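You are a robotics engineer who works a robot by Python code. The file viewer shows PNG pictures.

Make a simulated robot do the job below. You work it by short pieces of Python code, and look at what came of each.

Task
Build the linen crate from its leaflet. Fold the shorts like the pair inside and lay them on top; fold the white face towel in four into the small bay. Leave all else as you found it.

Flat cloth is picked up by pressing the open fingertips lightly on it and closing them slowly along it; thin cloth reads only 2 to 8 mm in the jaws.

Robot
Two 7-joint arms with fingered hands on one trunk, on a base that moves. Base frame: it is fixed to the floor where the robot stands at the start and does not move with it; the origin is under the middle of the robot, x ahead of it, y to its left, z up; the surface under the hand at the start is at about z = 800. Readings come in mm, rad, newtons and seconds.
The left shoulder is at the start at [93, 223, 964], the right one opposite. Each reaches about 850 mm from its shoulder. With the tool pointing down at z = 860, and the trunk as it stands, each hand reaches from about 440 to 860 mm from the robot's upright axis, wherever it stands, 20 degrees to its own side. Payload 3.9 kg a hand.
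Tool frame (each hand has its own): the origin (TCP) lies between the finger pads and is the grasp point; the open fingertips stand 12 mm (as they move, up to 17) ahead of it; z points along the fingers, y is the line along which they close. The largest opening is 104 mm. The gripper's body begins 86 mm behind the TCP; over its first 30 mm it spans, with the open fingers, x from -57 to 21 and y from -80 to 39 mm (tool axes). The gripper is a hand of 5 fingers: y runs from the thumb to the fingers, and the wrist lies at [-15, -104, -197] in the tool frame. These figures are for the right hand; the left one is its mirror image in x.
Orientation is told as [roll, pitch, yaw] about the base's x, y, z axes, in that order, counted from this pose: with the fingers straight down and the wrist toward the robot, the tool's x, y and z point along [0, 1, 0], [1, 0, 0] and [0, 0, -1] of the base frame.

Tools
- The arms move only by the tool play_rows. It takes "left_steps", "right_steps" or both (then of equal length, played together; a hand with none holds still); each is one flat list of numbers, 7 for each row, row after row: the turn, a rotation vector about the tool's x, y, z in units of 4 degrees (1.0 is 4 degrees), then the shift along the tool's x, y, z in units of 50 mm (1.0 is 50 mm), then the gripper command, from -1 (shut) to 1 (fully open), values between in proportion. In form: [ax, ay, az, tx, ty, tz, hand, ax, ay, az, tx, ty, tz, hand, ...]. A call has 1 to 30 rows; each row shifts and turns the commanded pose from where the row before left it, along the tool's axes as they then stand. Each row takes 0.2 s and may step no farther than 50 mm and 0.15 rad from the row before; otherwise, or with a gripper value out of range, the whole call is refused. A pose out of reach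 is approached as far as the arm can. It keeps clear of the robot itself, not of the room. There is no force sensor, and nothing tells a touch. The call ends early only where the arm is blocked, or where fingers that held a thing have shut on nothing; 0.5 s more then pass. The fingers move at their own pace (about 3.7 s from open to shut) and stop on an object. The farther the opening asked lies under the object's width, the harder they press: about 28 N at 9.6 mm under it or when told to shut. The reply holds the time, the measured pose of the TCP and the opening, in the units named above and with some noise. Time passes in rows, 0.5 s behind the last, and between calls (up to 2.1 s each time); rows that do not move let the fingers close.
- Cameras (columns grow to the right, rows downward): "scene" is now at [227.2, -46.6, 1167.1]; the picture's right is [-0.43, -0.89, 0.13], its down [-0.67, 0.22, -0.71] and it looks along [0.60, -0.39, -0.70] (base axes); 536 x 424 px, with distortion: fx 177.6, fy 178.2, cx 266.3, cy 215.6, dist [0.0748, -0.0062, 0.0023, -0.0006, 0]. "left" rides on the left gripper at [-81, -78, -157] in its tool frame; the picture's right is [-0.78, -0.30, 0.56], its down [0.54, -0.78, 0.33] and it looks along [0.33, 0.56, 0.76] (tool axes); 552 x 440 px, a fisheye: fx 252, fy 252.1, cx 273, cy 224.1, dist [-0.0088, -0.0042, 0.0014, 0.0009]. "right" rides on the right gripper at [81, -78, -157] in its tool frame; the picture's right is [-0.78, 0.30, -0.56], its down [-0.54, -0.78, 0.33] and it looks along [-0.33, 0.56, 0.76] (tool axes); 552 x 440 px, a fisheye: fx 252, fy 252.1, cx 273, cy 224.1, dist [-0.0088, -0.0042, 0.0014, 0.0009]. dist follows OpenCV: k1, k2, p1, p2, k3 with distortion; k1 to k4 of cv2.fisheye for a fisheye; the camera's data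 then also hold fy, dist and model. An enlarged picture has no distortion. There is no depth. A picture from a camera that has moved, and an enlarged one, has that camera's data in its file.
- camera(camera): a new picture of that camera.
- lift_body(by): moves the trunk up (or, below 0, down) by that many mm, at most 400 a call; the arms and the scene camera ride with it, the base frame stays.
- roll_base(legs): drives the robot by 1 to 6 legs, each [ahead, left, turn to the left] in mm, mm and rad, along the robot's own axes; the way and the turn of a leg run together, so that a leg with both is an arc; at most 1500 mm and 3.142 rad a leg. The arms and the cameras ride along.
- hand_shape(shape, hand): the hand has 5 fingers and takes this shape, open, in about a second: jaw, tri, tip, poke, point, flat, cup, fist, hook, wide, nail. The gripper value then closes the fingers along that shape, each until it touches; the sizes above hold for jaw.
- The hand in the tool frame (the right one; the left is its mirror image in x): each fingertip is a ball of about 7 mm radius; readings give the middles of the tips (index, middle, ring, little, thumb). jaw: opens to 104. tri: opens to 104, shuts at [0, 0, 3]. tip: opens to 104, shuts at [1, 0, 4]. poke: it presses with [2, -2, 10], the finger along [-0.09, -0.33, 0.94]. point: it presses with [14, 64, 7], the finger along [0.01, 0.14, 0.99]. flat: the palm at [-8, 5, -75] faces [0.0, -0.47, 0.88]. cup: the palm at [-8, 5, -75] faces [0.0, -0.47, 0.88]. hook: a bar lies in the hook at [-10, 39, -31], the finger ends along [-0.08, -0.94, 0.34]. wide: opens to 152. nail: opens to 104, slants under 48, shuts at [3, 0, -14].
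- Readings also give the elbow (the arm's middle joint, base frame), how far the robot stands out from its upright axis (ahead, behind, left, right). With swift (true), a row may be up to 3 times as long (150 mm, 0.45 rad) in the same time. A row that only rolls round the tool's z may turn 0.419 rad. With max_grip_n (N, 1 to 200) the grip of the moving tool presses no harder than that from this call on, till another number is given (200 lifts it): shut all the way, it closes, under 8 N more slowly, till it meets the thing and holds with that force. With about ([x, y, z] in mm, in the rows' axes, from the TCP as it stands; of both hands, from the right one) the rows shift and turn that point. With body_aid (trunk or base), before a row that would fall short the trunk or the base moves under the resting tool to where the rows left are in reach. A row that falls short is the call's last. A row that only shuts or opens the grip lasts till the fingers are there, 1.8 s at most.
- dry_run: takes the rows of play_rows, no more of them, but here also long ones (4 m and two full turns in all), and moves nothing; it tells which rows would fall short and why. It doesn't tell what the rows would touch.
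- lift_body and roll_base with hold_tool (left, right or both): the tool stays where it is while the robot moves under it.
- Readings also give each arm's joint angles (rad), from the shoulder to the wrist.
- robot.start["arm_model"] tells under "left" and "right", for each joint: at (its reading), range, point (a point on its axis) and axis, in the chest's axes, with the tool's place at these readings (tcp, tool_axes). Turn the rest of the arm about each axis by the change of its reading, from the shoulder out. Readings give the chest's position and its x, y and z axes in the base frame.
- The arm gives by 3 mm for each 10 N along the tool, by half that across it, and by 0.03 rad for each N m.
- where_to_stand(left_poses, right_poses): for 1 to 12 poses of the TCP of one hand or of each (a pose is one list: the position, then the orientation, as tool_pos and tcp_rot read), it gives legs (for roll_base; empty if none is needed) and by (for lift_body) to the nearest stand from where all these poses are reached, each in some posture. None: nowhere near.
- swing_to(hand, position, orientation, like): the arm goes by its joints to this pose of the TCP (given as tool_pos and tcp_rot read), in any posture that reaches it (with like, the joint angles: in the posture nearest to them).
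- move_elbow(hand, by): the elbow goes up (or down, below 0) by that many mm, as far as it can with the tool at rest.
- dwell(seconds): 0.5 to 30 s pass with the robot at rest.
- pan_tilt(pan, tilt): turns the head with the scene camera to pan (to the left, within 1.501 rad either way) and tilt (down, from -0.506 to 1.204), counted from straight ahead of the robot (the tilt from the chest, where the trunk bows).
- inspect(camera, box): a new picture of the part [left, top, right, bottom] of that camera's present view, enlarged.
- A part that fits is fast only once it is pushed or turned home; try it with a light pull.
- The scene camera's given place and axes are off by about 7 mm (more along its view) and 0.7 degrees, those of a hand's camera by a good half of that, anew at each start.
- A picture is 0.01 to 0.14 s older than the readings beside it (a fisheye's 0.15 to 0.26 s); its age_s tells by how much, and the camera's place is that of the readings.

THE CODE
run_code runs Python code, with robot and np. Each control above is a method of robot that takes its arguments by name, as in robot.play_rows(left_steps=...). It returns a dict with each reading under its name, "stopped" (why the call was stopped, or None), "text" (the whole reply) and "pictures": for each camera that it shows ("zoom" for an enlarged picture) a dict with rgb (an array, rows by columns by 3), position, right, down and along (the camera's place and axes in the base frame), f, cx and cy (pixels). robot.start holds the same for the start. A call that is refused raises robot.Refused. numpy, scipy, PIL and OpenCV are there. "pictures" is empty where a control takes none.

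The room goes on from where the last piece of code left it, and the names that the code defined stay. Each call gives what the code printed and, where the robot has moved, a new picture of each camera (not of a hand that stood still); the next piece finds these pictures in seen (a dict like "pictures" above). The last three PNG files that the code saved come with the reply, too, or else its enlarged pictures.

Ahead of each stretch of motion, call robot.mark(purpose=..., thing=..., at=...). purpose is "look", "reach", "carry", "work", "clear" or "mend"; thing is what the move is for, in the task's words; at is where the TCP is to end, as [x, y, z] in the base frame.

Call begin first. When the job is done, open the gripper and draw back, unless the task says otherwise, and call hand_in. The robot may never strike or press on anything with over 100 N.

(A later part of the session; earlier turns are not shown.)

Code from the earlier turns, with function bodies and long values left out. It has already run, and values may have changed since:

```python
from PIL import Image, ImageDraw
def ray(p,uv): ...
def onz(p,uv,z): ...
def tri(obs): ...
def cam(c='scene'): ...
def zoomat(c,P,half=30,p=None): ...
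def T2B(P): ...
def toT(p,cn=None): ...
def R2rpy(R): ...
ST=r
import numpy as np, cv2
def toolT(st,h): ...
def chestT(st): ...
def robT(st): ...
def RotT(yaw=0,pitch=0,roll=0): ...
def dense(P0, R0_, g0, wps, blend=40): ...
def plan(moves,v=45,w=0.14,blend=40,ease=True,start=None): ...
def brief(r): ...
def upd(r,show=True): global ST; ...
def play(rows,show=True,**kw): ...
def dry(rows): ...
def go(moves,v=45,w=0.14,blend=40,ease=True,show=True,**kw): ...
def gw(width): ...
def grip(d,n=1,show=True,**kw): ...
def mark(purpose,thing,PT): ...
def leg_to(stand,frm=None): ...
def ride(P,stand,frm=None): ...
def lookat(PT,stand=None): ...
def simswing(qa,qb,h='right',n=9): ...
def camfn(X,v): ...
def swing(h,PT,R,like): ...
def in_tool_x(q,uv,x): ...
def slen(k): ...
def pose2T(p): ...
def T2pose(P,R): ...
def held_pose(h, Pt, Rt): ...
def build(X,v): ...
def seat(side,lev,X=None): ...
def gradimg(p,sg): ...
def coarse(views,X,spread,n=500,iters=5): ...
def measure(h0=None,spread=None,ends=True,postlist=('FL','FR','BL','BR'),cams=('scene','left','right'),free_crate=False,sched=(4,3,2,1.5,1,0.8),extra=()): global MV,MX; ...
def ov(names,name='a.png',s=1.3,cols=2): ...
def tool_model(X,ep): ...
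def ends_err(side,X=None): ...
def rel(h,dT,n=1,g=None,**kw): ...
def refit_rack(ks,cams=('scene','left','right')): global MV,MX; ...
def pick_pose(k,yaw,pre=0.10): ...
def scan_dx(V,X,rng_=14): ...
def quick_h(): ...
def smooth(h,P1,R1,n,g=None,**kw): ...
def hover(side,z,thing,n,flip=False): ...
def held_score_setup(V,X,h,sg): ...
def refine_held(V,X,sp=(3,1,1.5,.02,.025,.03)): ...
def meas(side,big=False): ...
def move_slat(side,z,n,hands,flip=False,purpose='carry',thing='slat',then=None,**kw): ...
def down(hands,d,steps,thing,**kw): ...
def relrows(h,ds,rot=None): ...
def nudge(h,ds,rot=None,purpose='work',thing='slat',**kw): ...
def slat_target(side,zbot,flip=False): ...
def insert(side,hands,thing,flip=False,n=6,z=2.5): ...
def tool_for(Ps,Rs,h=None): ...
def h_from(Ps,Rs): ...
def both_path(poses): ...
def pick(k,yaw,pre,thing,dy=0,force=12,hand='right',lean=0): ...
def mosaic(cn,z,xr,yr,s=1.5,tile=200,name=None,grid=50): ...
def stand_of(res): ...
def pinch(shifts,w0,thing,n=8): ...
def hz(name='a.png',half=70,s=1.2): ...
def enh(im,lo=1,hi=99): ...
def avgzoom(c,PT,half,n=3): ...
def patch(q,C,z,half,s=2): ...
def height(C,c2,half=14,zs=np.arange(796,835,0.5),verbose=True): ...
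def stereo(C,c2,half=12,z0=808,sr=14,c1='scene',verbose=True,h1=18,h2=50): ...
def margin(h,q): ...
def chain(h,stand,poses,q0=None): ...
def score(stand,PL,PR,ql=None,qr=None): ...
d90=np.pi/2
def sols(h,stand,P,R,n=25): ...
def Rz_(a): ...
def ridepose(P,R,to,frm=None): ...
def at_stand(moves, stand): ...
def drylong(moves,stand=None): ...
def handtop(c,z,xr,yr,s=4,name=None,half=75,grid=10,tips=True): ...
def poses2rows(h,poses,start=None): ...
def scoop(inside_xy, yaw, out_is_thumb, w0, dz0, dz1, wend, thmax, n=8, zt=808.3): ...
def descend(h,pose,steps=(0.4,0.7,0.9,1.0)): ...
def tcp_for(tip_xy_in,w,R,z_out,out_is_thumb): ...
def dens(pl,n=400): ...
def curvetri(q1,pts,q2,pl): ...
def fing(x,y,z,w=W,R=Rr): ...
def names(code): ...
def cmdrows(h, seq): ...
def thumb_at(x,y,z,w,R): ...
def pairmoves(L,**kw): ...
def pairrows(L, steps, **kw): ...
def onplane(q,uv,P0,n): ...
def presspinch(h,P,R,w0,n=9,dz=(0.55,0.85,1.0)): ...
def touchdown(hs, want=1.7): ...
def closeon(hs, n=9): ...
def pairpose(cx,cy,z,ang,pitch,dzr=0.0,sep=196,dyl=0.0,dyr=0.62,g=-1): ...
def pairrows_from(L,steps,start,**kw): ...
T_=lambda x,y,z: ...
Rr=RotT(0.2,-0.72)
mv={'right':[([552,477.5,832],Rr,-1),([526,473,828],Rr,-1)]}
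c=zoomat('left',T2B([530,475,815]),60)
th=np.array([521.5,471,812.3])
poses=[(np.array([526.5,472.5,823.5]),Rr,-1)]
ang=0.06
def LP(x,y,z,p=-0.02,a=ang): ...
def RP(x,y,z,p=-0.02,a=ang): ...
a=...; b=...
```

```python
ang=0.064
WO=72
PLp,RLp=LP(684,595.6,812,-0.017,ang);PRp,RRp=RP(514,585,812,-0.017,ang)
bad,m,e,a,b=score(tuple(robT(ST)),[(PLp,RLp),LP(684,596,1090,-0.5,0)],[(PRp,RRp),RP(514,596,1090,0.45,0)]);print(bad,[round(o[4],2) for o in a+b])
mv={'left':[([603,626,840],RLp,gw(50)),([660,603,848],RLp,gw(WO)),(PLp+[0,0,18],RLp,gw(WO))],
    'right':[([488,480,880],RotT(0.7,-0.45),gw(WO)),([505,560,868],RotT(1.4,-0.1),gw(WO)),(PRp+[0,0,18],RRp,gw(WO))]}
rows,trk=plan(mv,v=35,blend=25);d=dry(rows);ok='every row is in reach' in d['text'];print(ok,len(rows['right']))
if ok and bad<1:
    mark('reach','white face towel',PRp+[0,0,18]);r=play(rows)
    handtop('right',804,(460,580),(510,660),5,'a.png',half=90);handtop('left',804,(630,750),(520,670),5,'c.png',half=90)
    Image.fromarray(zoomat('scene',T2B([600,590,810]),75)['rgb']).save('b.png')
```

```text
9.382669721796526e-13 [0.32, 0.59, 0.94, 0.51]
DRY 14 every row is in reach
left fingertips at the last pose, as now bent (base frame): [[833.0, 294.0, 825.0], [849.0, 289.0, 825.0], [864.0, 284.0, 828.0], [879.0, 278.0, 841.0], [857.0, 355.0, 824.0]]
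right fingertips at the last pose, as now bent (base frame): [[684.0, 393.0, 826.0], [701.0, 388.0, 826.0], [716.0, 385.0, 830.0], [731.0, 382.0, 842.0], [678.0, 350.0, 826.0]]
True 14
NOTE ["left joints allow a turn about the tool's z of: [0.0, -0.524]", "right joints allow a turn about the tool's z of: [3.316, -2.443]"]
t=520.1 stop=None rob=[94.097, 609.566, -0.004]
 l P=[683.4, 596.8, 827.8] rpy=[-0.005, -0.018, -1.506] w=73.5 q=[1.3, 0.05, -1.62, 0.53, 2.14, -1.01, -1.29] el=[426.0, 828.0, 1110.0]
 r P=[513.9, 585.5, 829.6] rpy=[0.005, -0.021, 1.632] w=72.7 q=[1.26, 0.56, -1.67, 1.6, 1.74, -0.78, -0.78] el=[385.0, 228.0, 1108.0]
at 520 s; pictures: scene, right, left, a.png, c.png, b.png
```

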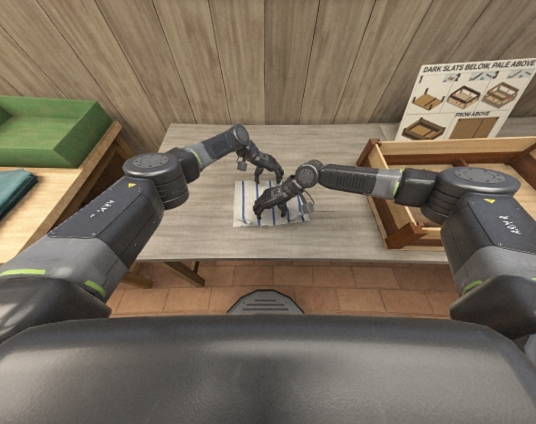

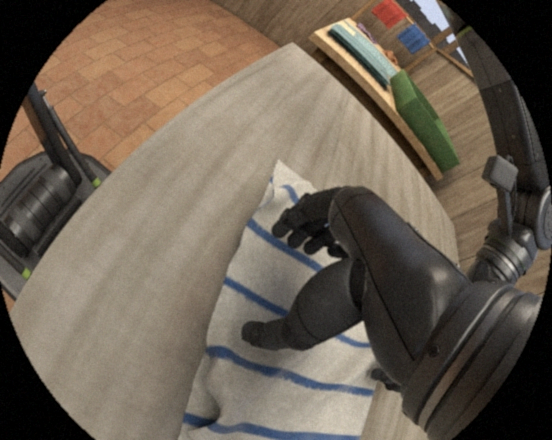

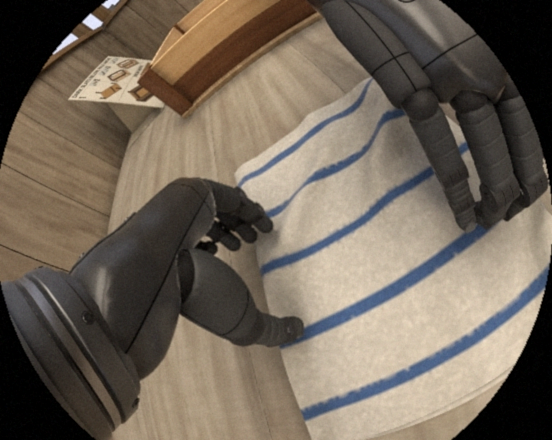

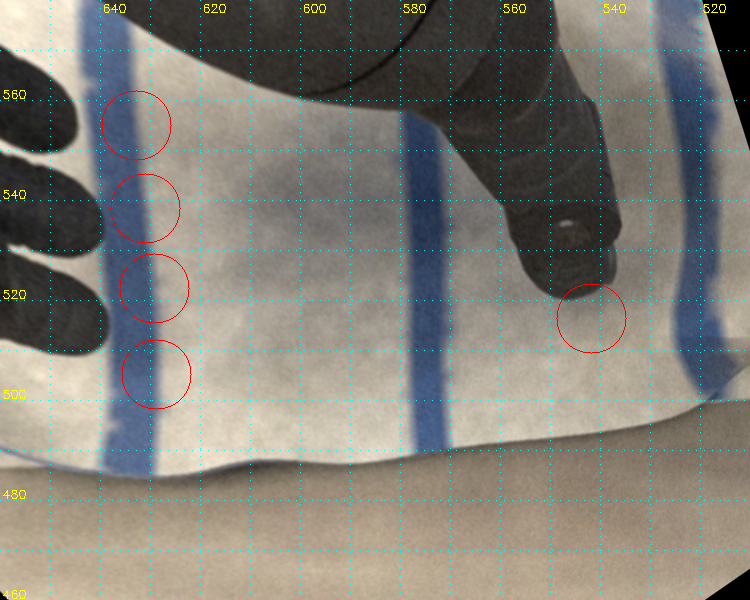

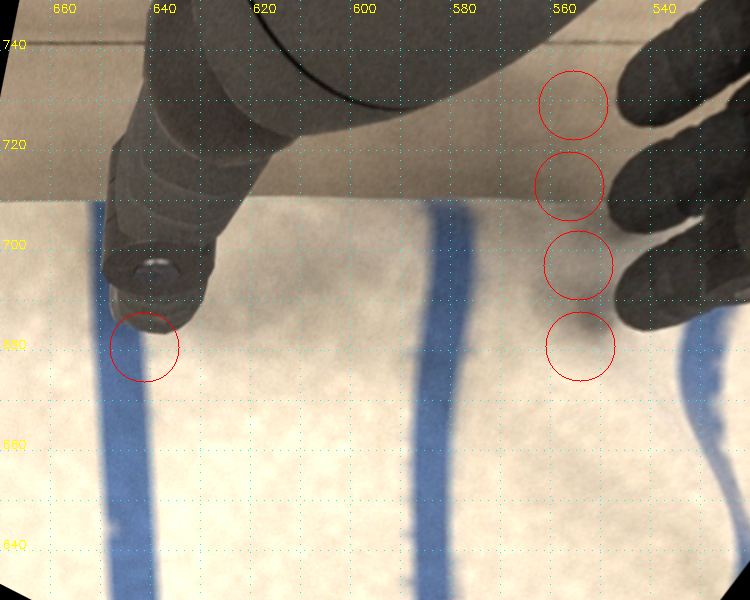

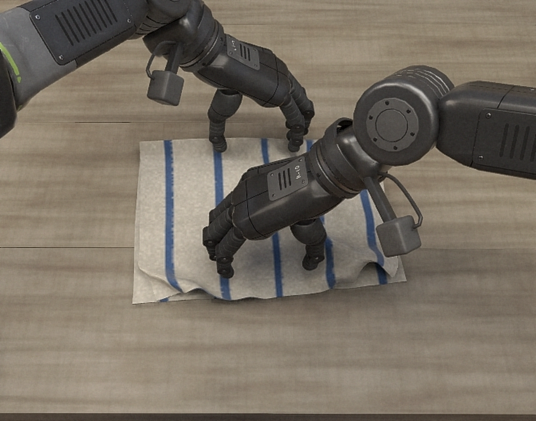

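```python
drylong({'left':[(PLp+[0,0,-2],RLp,gw(WO))],'right':[(PRp+[0,0,-2],RRp,gw(WO))]})
print(ST['left_fingertips'],ST['right_fingertips'])
for h in('left','right'):
    P,R=toolT(ST,h);print(h,[ (P+R@np.array(t)).round(1) for t in ST[h+'_fingertips']])
print(ST['text'][-900:])
```

```text
DRY ['every row is in reach']
[[-5.4, 42.6, 4.4], [10.8, 43.1, 4.1], [26.7, 42.5, 1.2], [42.8, 44.6, -13.4], [0.1, -44.5, 2.9]] [[6.1, 43.5, 4.0], [-11.1, 43.0, 3.9], [-27.2, 43.8, 0.7], [-43.8, 44.8, -12.9], [0.3, -43.9, 2.9]]
left [array([680.7, 553.8, 824.2]), array([696.9, 554.4, 824.4]), array([712.7, 556.1, 827.2]), array([729. , 555.3, 841.8]), array([680.6, 641.1, 824.1])]
right [array([505.1, 628.6, 826.5]), array([522.3, 629.2, 826.5]), array([538.4, 630.9, 829.7]), array([555. , 632.6, 843.2]), array([516.2, 541.7, 825.8])]
2.8, 44.6, -13.4], [0.1, -44.5, 2.9]]
left_joint angles: [1.304, 0.052, -1.618, 0.534, 2.138, -1.011, -1.286]
left_elbow: [686.0, 629.0, 1110.0]
right_tool_pos: [684.8, 371.4, 829.6]
right_tcp_rot: [0.005, -0.021, 1.278]
right_width: 72.7
right_shape: jaw
right_fingertips: [[6.1, 43.5, 4.0], [-11.1, 43.0, 3.9], [-27.2, 43.8, 0.7], [-43.8, 44.8, -12.9], [0.3, -43.9, 2.9]]
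right_joint angles: [1.262, 0.559, -1.669, 1.604, 1.742, -0.777, -0.778]
right_elbow: [440.0, 81.0, 1108.0]
left joints allow a turn about the tool's z of: [0.0, -0.524]
right joints allow a turn about the tool's z of: [3.316, -2.443]
trunk travel left (down, up): [-318.0, 73.0]
robot x, y, heading: [299.3, 539.3, -0.357]
stands out: [650.0, 360.0, 290.0, 450.0]
chest position: [280.0, 543.3, 1203.9]
chest axes: [[0.9384, -0.3447, -0.0231], [0.3448, 0.9387, 0.0006], [0.0215, -0.0085, 0.9997]]
head pan, tilt: [0.0, 0.998]
at 520 s; pictures: scene
```

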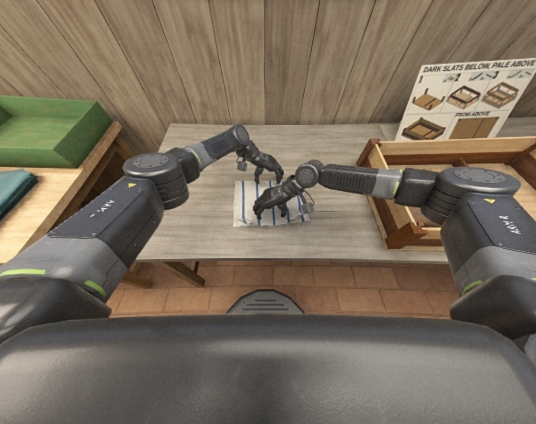

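```python
mark('reach','white face towel',[514,585,812])
r=touchdown({'left':(np.array([684,596,811.4]),RLp,WO),'right':(np.array([513,585,811.4]),RRp,WO)})
for h in('left','right'):
    P,R=toolT(ST,h);print(h,P.round(1),np.round(R2rpy(R),3),[ (P+R@np.array(t)).round(1)[2] for t in ST[h+'_fingertips']])
Image.fromarray(zoomat('scene',T2B([600,590,810]),75)['rgb']).save('b.png')
Image.fromarray(zoomat('right',T2B([505,585,810]),95)['rgb']).save('a.png')
Image.fromarray(zoomat('left',T2B([690,596,810]),95)['rgb']).save('c.png')
```

```text
NOTE ["left joints allow a turn about the tool's z of: [0.0, -0.524]", "right joints allow a turn about the tool's z of: [3.316, -2.443]"]
over {'left': np.float64(1.9), 'right': np.float64(2.0)}
left [684.  595.4 813.3] [ 0.   -0.02 -1.51] [np.float64(809.6), np.float64(810.0), np.float64(812.9), np.float64(827.3), np.float64(809.6)]
right [513.1 585.  813.4] [-0.   -0.01  1.64] [np.float64(809.8), np.float64(810.0), np.float64(813.2), np.float64(826.9), np.float64(809.7)]
at 521 s; pictures: scene, right, left, b.png, a.png, c.png
```

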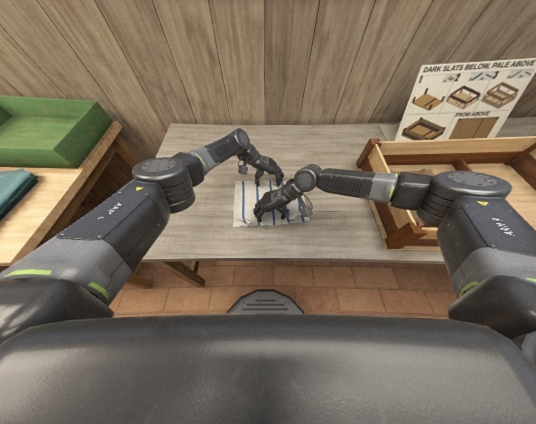

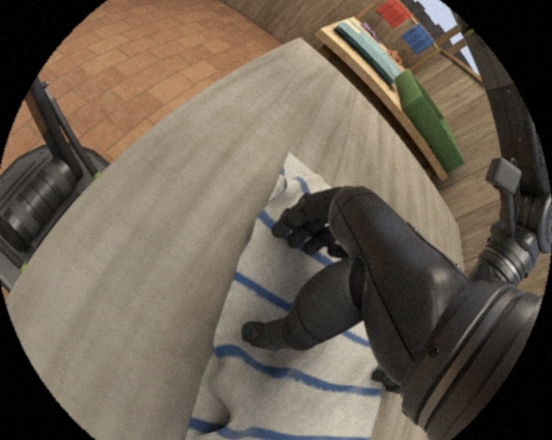

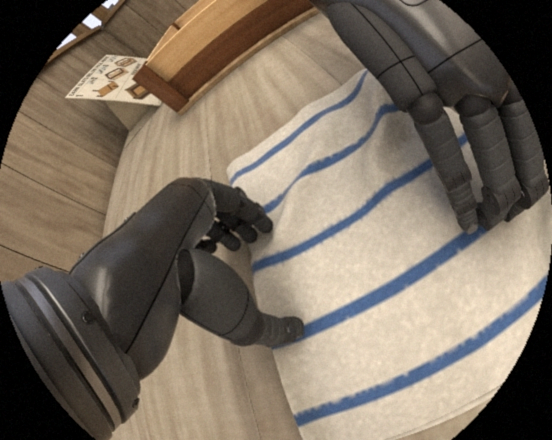

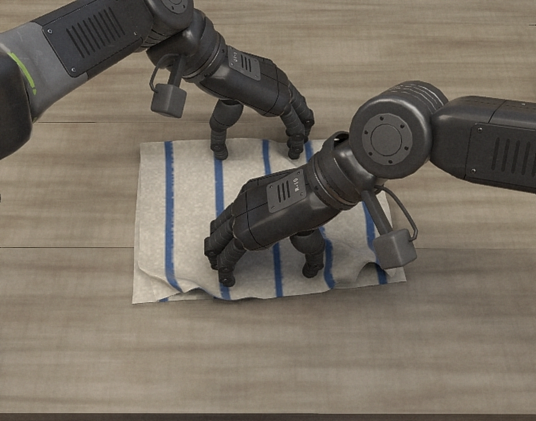

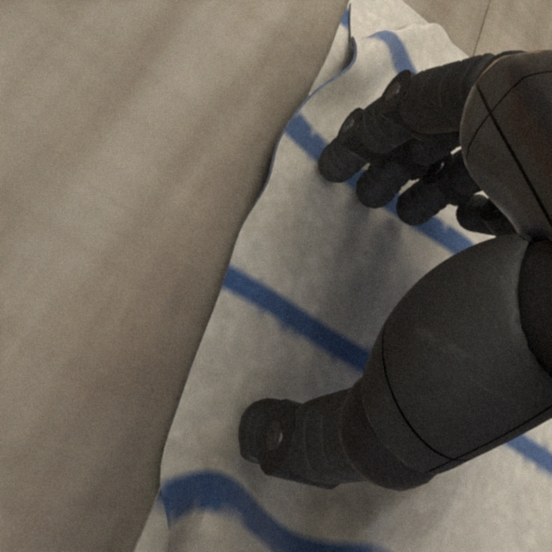

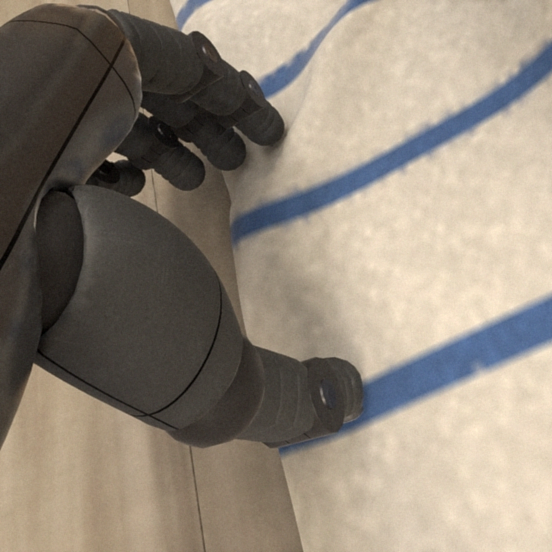

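```python
mark('work','white face towel',[514,585,812])
z=np.array([[0,0,0,0,0,0,-1]]*2,float)
r=play({'left':z,'right':z})
for h in('left','right'):
    P,R=toolT(ST,h);print(h,P.round(1),ST[h+'_fingertips'])
Image.fromarray(zoomat('scene',T2B([600,590,810]),75)['rgb']).save('b.png')
Image.fromarray(zoomat('right',T2B([505,585,820]),95)['rgb']).save('a.png')
Image.fromarray(zoomat('left',T2B([680,596,820]),95)['rgb']).save('c.png')
```

```text
NOTE ["left joints allow a turn about the tool's z of: [0.0, -0.524]", "right joints allow a turn about the tool's z of: [3.316, -2.443]"]
t=524.9 stop=None rob=[94.097, 609.566, -0.004]
 l P=[684.3, 595.3, 814.6] rpy=[0.002, -0.019, -1.505] w=0.0 q=[1.28, 0.01, -1.6, 0.46, 2.14, -1.01, -1.34] el=[423.0, 815.0, 1102.0]
 r P=[514.5, 585.4, 814.2] rpy=[-0.007, -0.012, 1.64] w=0.0 q=[1.23, 0.55, -1.67, 1.57, 1.72, -0.76, -0.8] el=[384.0, 232.0, 1100.0]
left [684.3 595.3 814.6] [[-7.2, 1.9, 4.2], [13.1, 1.9, 4.9], [27.0, -1.0, 0.1], [42.3, 0.8, -12.2], [0.5, -12.0, 3.1]]
right [514.5 585.4 814.2] [[6.4, 2.4, 3.6], [-7.6, 3.0, 4.3], [-27.1, -0.7, 0.4], [-41.9, 2.4, -12.4], [0.0, -12.5, 3.1]]
at 525 s; pictures: scene, right, left, b.png, a.png, c.png
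```

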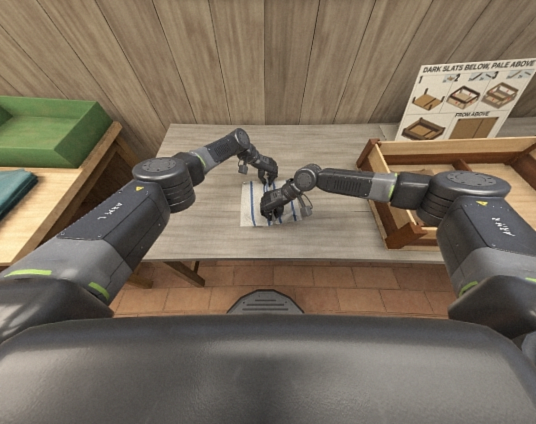

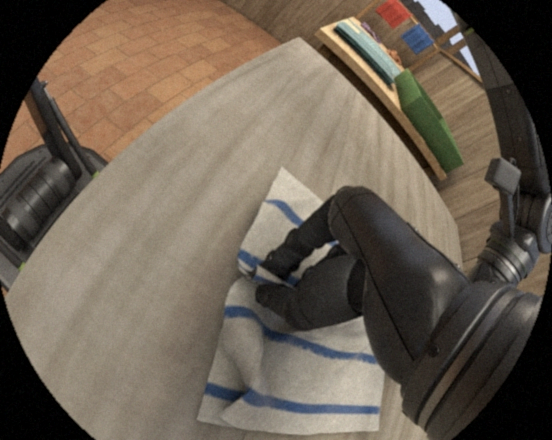

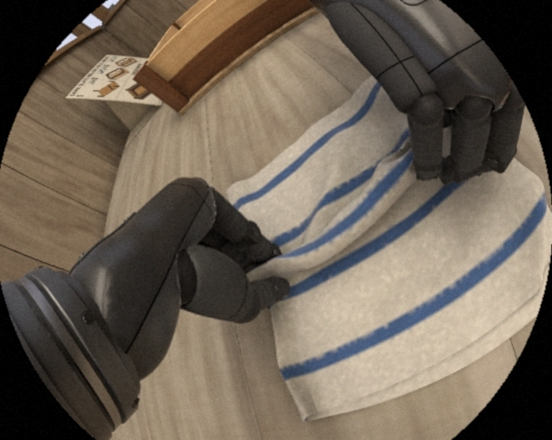

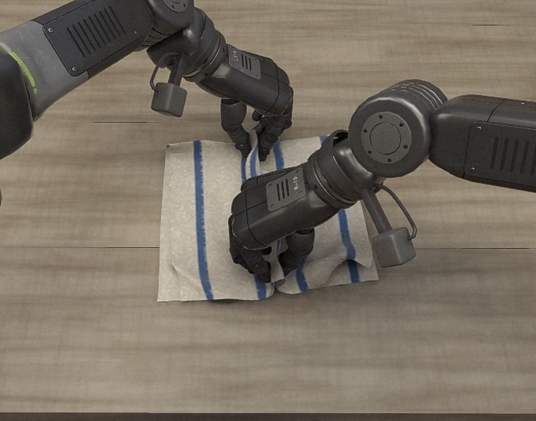

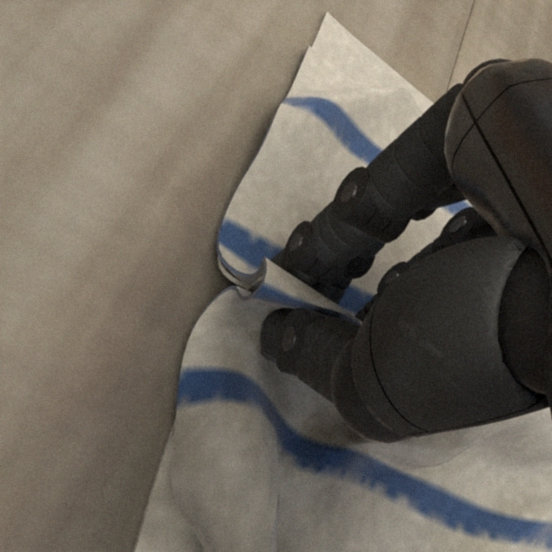

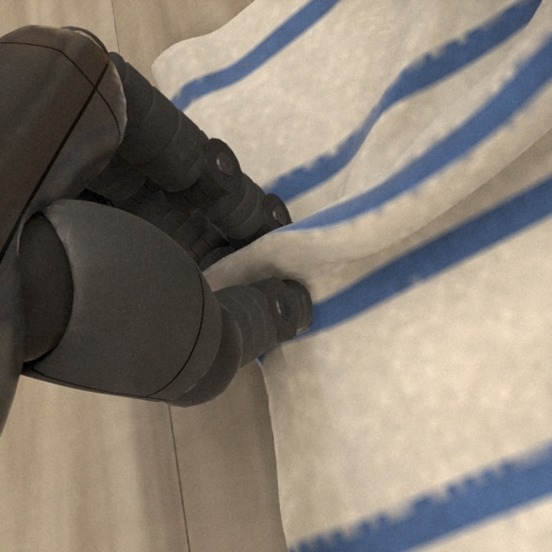

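```python
PL0,_=toolT(ST,'left');PR0,_=toolT(ST,'right')
mv={'left':[([684,595.3,850],RLp,-1),([683,595.3,960],LP(0,0,0,-0.1,ang)[1],-1)],'right':[([514.5,585.4,850],RRp,-1),([513.5,585.4,960],RP(0,0,0,0.08,ang)[1],-1)]}
rows,trk=plan(mv,v=22,blend=15);d=dry(rows);ok='every row is in reach' in d['text'];print(ok,len(rows['right']))
if ok:
    mark('work','white face towel',[513.5,585.4,960]);r=play(rows)
    for h in('left','right'): print(h,ST[h+'_fingertips'])
    Image.fromarray(zoomat('scene',T2B([600,590,900]),75)['rgb']).save('b.png')
    Image.fromarray(zoomat('right',T2B([505,585,910]),120)['rgb']).save('a.png')
    Image.fromarray(zoomat('left',T2B([620,596,910]),150)['rgb']).save('c.png')
```

```text
DRY 9 every row is in reach
left fingertips at the last pose, as now bent (base frame): [[840.0, 322.0, 953.0], [859.0, 316.0, 953.0], [873.0, 316.0, 957.0], [887.0, 311.0, 969.0], [850.0, 334.0, 953.0]]
right fingertips at the last pose, as now bent (base frame): [[678.0, 374.0, 953.0], [690.0, 371.0, 953.0], [709.0, 363.0, 956.0], [724.0, 362.0, 969.0], [679.0, 358.0, 955.0]]
True 9
NOTE ["left joints allow a turn about the tool's z of: [0.349, -0.698]", "right joints allow a turn about the tool's z of: [3.142, -2.618]"]
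t=527.4 stop=None rob=[94.097, 609.566, -0.004]
 l P=[682.6, 596.3, 957.7] rpy=[-0.005, -0.101, -1.504] w=0.0 q=[1.5, 0.23, -1.59, 0.86, 2.17, -1.04, -1.07] el=[434.0, 885.0, 1173.0]
 r P=[512.9, 584.7, 957.2] rpy=[0.005, 0.079, 1.638] w=0.0 q=[1.55, 0.56, -1.63, 1.74, 1.81, -0.99, -0.55] el=[399.0, 226.0, 1189.0]
left [[-7.1, 2.7, 3.5], [13.1, 1.9, 4.9], [27.0, -1.0, 0.1], [42.3, 0.8, -12.2], [0.5, -12.0, 3.1]]
right [[6.4, 2.4, 3.6], [-7.6, 3.0, 4.3], [-27.1, -0.7, 0.4], [-41.9, 2.4, -12.4], [0.0, -12.5, 3.1]]
at 529 s; pictures: scene, right, left, b.png, a.png, c.png
```

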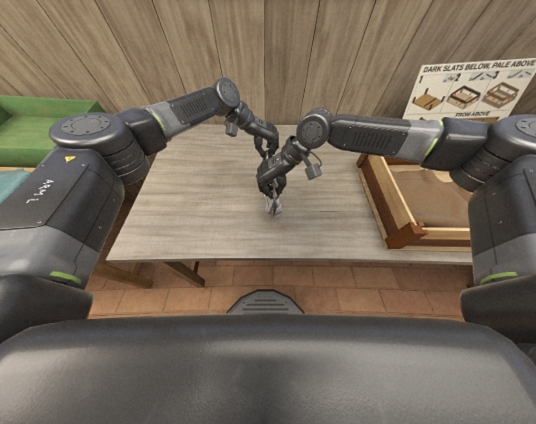

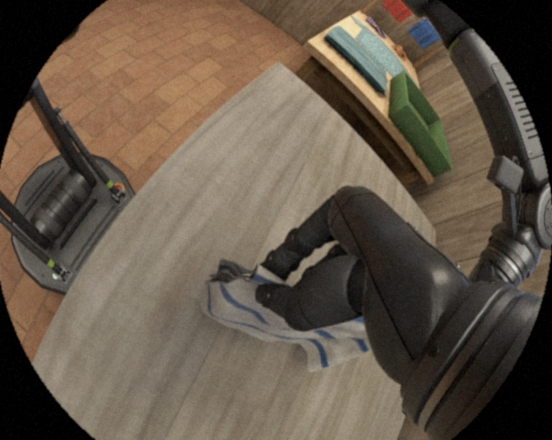

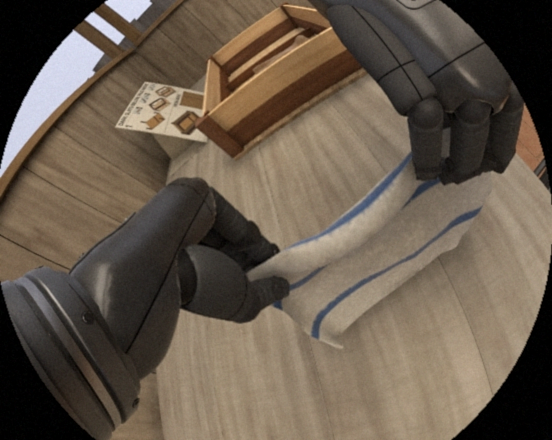

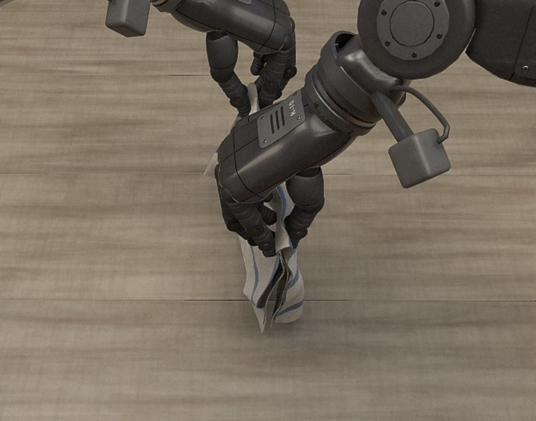

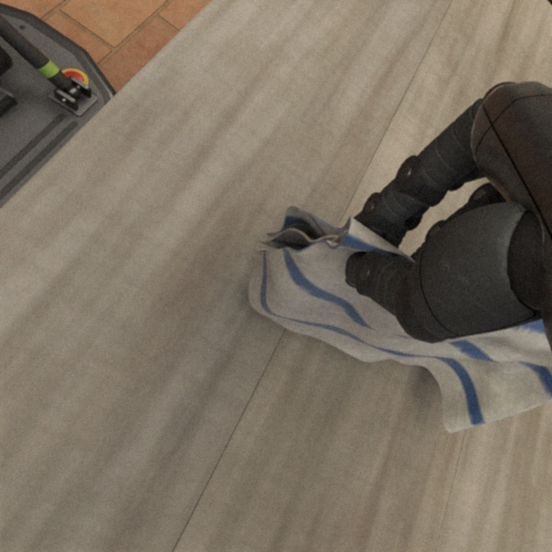

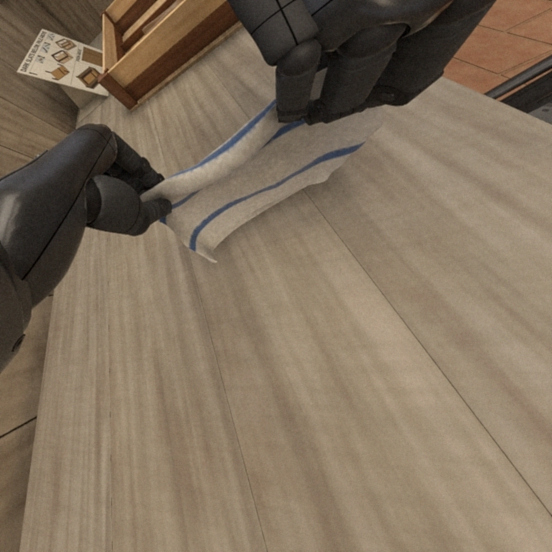

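```python
RLt=LP(0,0,0,-0.5,0)[1];RRt=RP(0,0,0,0.45,0)[1]
mv={'left':[([651,572,1082],RLt,-1)],'right':[([478.5,572,1082],RRt,-1)]}
rows,trk=plan(mv,v=25,blend=15);d=dry(rows);ok='every row is in reach' in d['text'];print(ok,len(rows['right']))
if ok:
    mark('carry','white face towel',[478.5,572,1082]);r=play(rows)
    for h in('left','right'): print(h,ST[h+'_fingertips'])
    ZB=zoomat('scene',T2B([540,560,1030]),100);ZA=zoomat('right',T2B([540,560,1020]),160);ZC=zoomat('left',T2B([580,560,1020]),170)
    for n,z in(('b',ZB),('a',ZA),('c',ZC)): Image.fromarray(z['rgb']).save(n+'.png')
    ZA,ZB,ZC=toT(ZA,'right'),toT(ZB,'scene'),toT(ZC,'left')
```

```text
DRY 8 every row is in reach
left fingertips at the last pose, as now bent (base frame): [[800.0, 309.0, 1079.0], [819.0, 303.0, 1079.0], [834.0, 302.0, 1081.0], [849.0, 301.0, 1092.0], [812.0, 319.0, 1073.0]]
right fingertips at the last pose, as now bent (base frame): [[641.0, 373.0, 1077.0], [653.0, 369.0, 1078.0], [671.0, 361.0, 1081.0], [688.0, 363.0, 1092.0], [642.0, 359.0, 1085.0]]
True 8
NOTE ["left joints allow a turn about the tool's z of: [0.698, -1.222]", "right joints allow a turn about the tool's z of: [2.967, -1.92]"]
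t=531.8 stop=None rob=[94.097, 609.566, -0.004]
 l P=[650.8, 571.6, 1080.9] rpy=[-0.002, -0.501, -1.576] w=0.0 q=[1.49, 0.39, -1.36, 1.11, 2.39, -1.0, -1.13] el=[421.0, 937.0, 1176.0]
 r P=[477.7, 571.5, 1081.6] rpy=[0.002, 0.449, 1.566] w=0.0 q=[1.9, 0.41, -1.62, 1.77, 1.9, -1.39, -0.22] el=[406.0, 271.0, 1296.0]
left [[-7.1, 2.7, 3.5], [13.1, 1.9, 4.9], [27.0, -1.0, 0.1], [42.3, 0.8, -12.2], [0.5, -12.0, 3.1]]
right [[6.4, 2.4, 3.6], [-7.6, 3.0, 4.3], [-27.1, -0.7, 0.4], [-41.9, 2.4, -12.4], [0.0, -12.5, 3.1]]
at 532 s; pictures: scene, right, left, b.png, a.png, c.png
```

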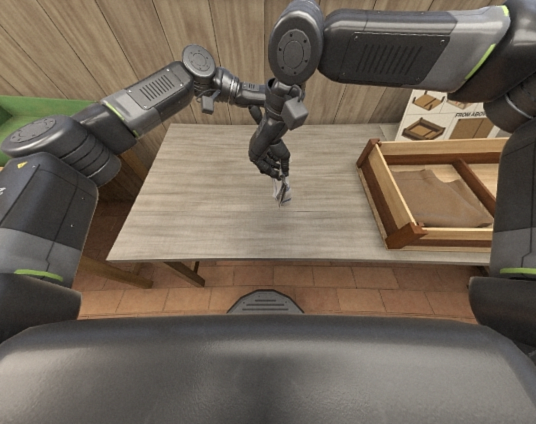

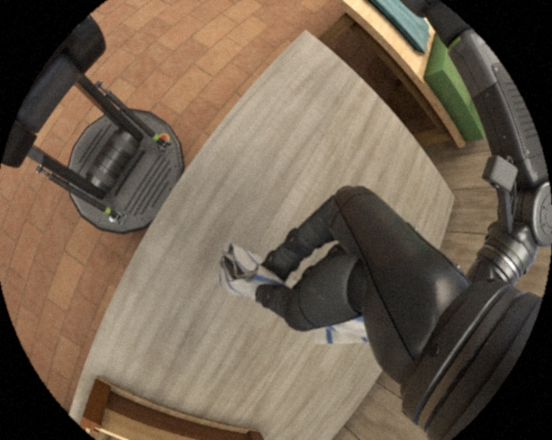

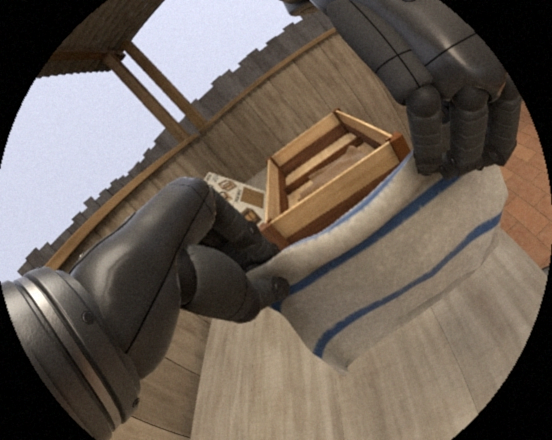

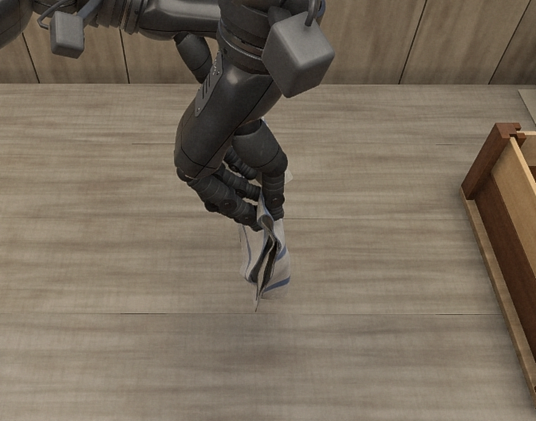

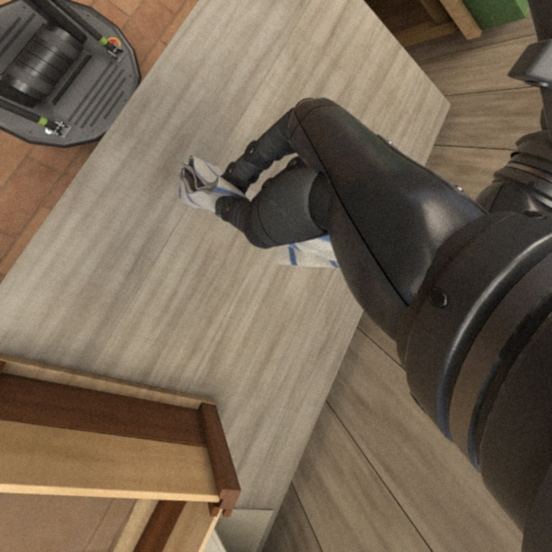

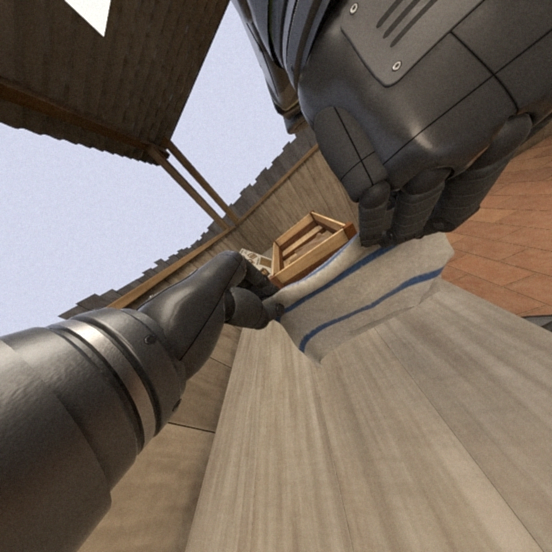

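```python
S=(130,-312,0.0);leg=[float(v) for v in np.ravel(leg_to(S))];print(leg,ST['stands out'])
mark('carry','white face towel',[514,-350,1082])
r=robot.roll_base(legs=[leg]);upd(r)
for h in('left','right'): print(h,ST[h+'_fingertips'])
ZB=zoomat('scene',T2B([560,-330,900]),110);Image.fromarray(ZB['rgb']).resize((1072,848)).save('b.png');ZB=toT(ZB,'scene')
Image.fromarray(cam('right')['rgb']).resize((1104,880)).save('a.png');Image.fromarray(cam('left')['rgb']).resize((1104,880)).save('c.png')
```

```text
[37.516139223033235, -921.5023169256166, 0.003500000000000003] [620.0, 360.0, 400.0, 400.0]
t=537.3 stop=None rob=[134.062, -324.026, 0.001]
 l P=[688.5, -356.1, 1080.9] rpy=[-0.002, -0.501, -1.576] w=0.0 q=[1.49, 0.39, -1.36, 1.11, 2.39, -1.0, -1.13] el=[459.0, 9.0, 1176.0]
 r P=[515.4, -355.4, 1081.9] rpy=[0.002, 0.45, 1.564] w=0.0 q=[1.9, 0.41, -1.62, 1.77, 1.9, -1.39, -0.22] el=[444.0, -656.0, 1296.0]
left [[-7.1, 2.7, 3.5], [13.1, 1.9, 4.9], [27.0, -1.0, 0.1], [42.3, 0.8, -12.2], [0.5, -12.0, 3.1]]
right [[6.4, 2.4, 3.6], [-7.6, 3.0, 4.3], [-27.1, -0.7, 0.4], [-41.9, 2.4, -12.4], [0.0, -12.5, 3.1]]
at 538 s; pictures: scene, right, left, b.png, a.png, c.png
```

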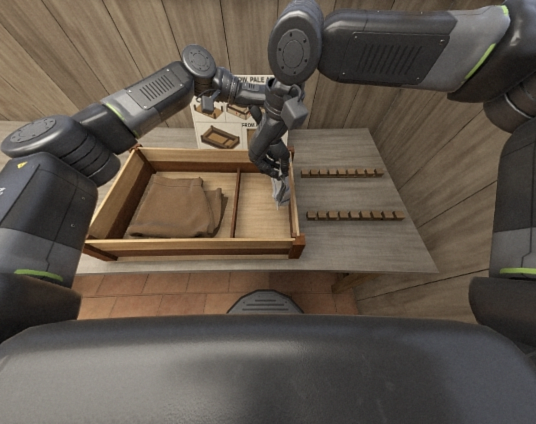

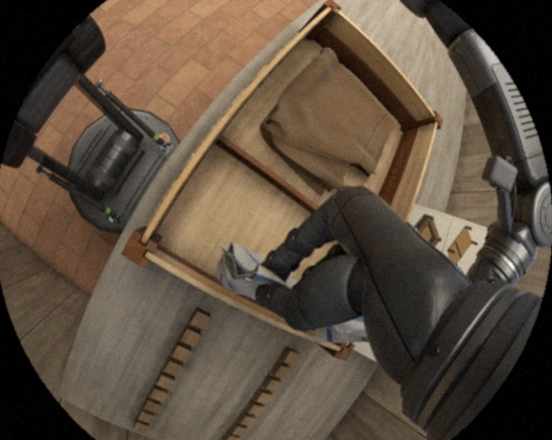

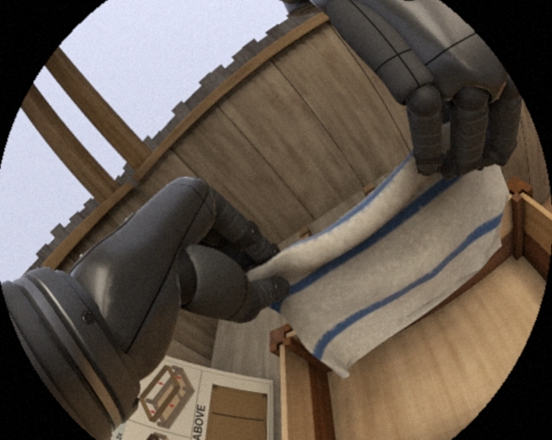

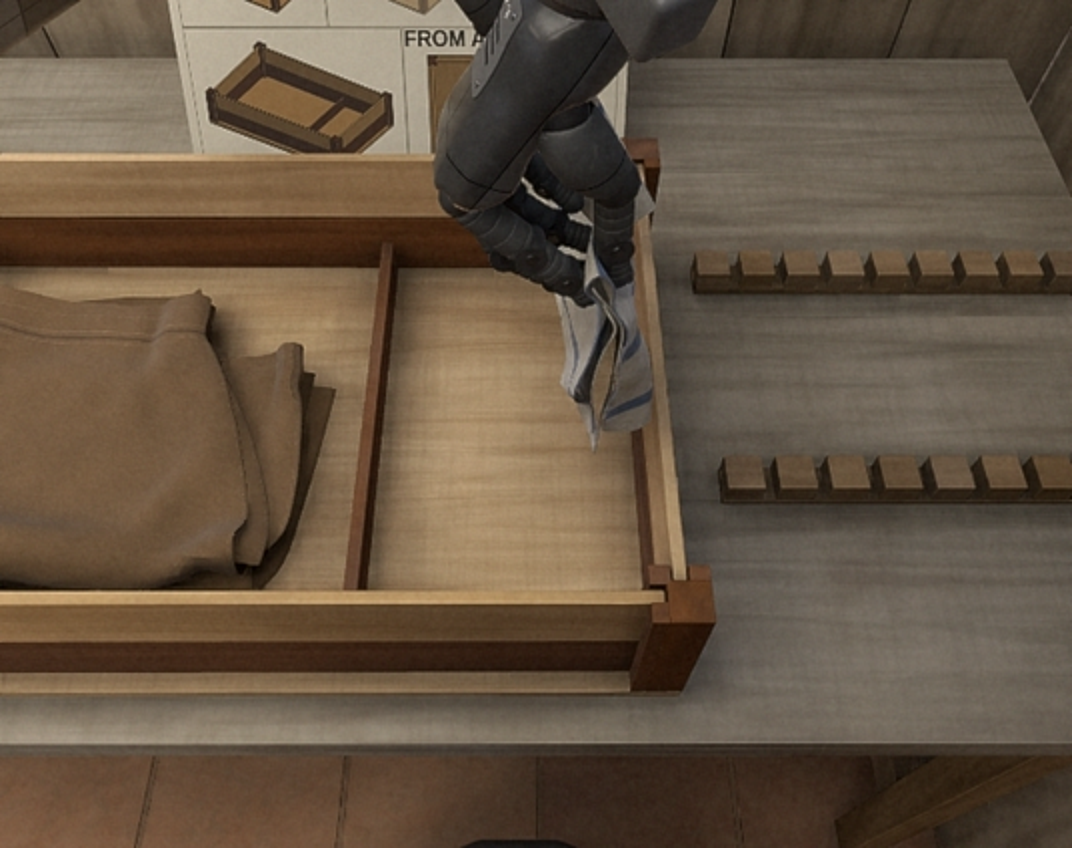

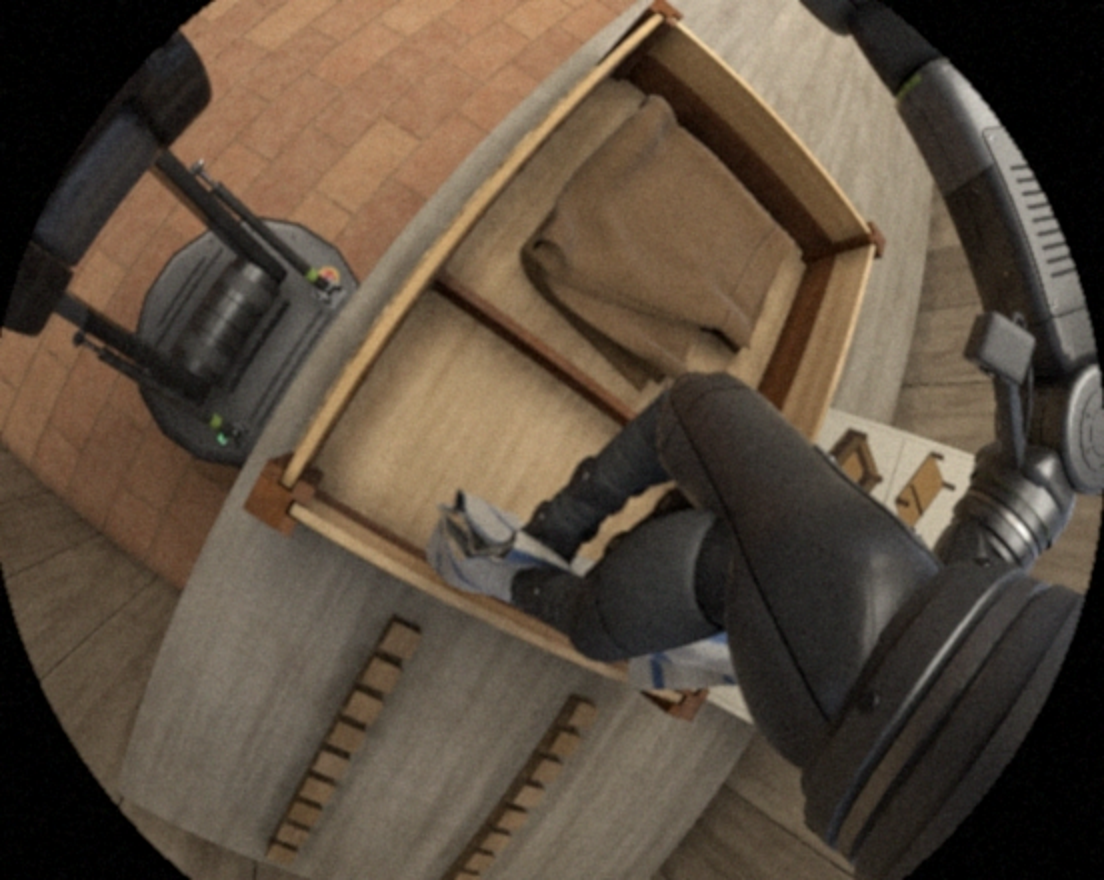

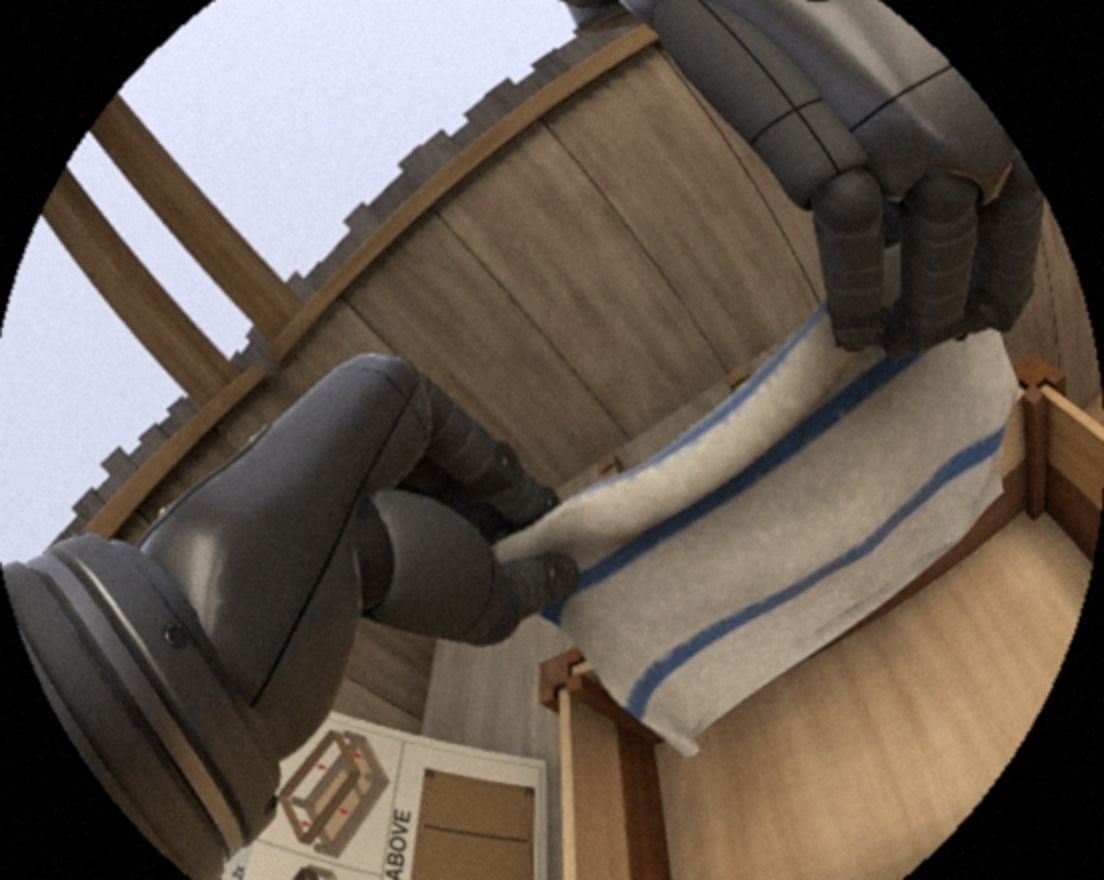

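```python
CL=toT(cam('left'),'left');CR=toT(cam('right'),'right')
print('wall right top inner',onz(ZB,[[672/2,560/2],[638/2,230/2]],934).round(0))
print('floor right',onz(ZB,[[642/2,570/2],[633/2,440/2]],814).round(0))
print('divider right foot',onz(ZB,[[368/2,585/2],[398/2,270/2]],814).round(0))
print('near-left corner',tri([(ZB,[594/2,450/2]),(CL,[1002/2,490/2]),(CR,[460/2,492/2])]))
print('far-right corner',tri([(ZB,[654/2,205/2]),(CR,[632/2,686/2])]))
def onx(p,uv,x):
    D=ray(p,uv)[0];return p['position']+D*(x-p['position'][0])/D[0]
for x in(670,685,700,710): print('far-left',onx(CL,[692/2,752/2],x).round(0))
def ony(p,uv,y):
    D=ray(p,uv)[0];return p['position']+D*(y-p['position'][1])/D[1]
for y in(-380,-360,-340): print('mid edge',ony(CL,[850/2,630/2],y).round(0))
print(ZB['position'],CL['position'])
```

```text
wall right top inner [[ 432. -412.  934.]
 [ 708. -411.  934.]]
floor right [[ 482. -412.  814.]
 [ 597. -413.  814.]]
divider right foot [[ 470. -211.  814.]
 [ 784. -209.  814.]]
near-left corner (array([ 500.41, -357.11,  954.27]), [10.816483734001462, 4.848141451932073, 9.329651125037907])
far-right corner (array([ 676.71, -412.02,  985.52]), [1.9132198953289952, 1.9132198953289825])
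far-left [ 670. -281. 1029.]
far-left [ 685. -298.  991.]
far-left [ 700. -315.  953.]
far-left [ 710. -326.  927.]
mid edge [ 604. -380.  876.]
mid edge [ 605. -360.  913.]
mid edge [ 605. -340.  950.]
[ 205.05 -323.54 1404.14] [ 609.4  -213.42 1182.91]
at 538 s; pictures: none, as the robot has not moved
```

```python
def both(L,xl=688.5,xr=515.4):
    return {'left':[([xl,y,z],LP(0,0,0,pl,0)[1],g) for y,z,pl,pr,g in L],'right':[([xr,y,z],RP(0,0,0,pr,0)[1],g) for y,z,pl,pr,g in L]}
mv=both([(-455,1082,-0.5,0.45,-1),(-492,1045,-0.5,0.45,-1),(-470,988,-0.5,0.45,-1),(-400,980,-0.5,0.45,-1),(-362,962,-0.5,0.45,-1)],xl=686,xr=512.5)
rows,trk=plan(mv,v=22,blend=25);d=dry(rows);ok='every row is in reach' in d['text'];print(ok,len(rows['right']))
if ok:
    mark('carry','white face towel',[512.5,-362,962]);r=play(rows)
    for h in('left','right'): print(h,ST[h+'_fingertips'])
    ZB=zoomat('scene',T2B([580,-350,900]),80);Image.fromarray(ZB['rgb']).resize((1072,848)).save('b.png');ZB=toT(ZB,'scene')
    Image.fromarray(cam('right')['rgb']).resize((1104,880)).save('a.png');Image.fromarray(cam('left')['rgb']).resize((1104,880)).save('c.png')
```

```text
DRY 17 every row is in reach
left fingertips at the last pose, as now bent (base frame): [[510.0, -580.0, 960.0], [529.0, -586.0, 960.0], [544.0, -587.0, 962.0], [559.0, -588.0, 974.0], [521.0, -570.0, 954.0]]
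right fingertips at the last pose, as now bent (base frame): [[350.0, -516.0, 958.0], [362.0, -520.0, 958.0], [380.0, -528.0, 961.0], [397.0, -526.0, 972.0], [351.0, -530.0, 965.0]]
True 17
NOTE ["left joints allow a turn about the tool's z of: [0.698, -1.047]", "right joints allow a turn about the tool's z of: [3.142, -2.793]"]
t=542.2 stop=None rob=[134.096, -324.119, 0.001]
 l P=[686.0, -363.0, 961.8] rpy=[0.005, -0.501, -1.574] w=0.0 q=[1.27, 0.35, -1.36, 1.04, 2.35, -0.93, -1.33] el=[450.0, -4.0, 1113.0]
 r P=[512.2, -362.8, 962.2] rpy=[0.002, 0.452, 1.572] w=0.0 q=[1.68, 0.43, -1.74, 1.84, 1.65, -1.23, -0.18] el=[454.0, -662.0, 1231.0]
left [[-7.1, 2.7, 3.5], [13.1, 1.9, 4.9], [27.0, -1.0, 0.1], [42.3, 0.8, -12.2], [0.5, -12.0, 3.1]]
right [[6.4, 2.4, 3.6], [-7.6, 3.0, 4.3], [-27.1, 0.5, 1.5], [-41.9, 2.4, -12.4], [0.0, -12.5, 3.1]]
at 543 s; pictures: scene, right, left, b.png, a.png, c.png
```

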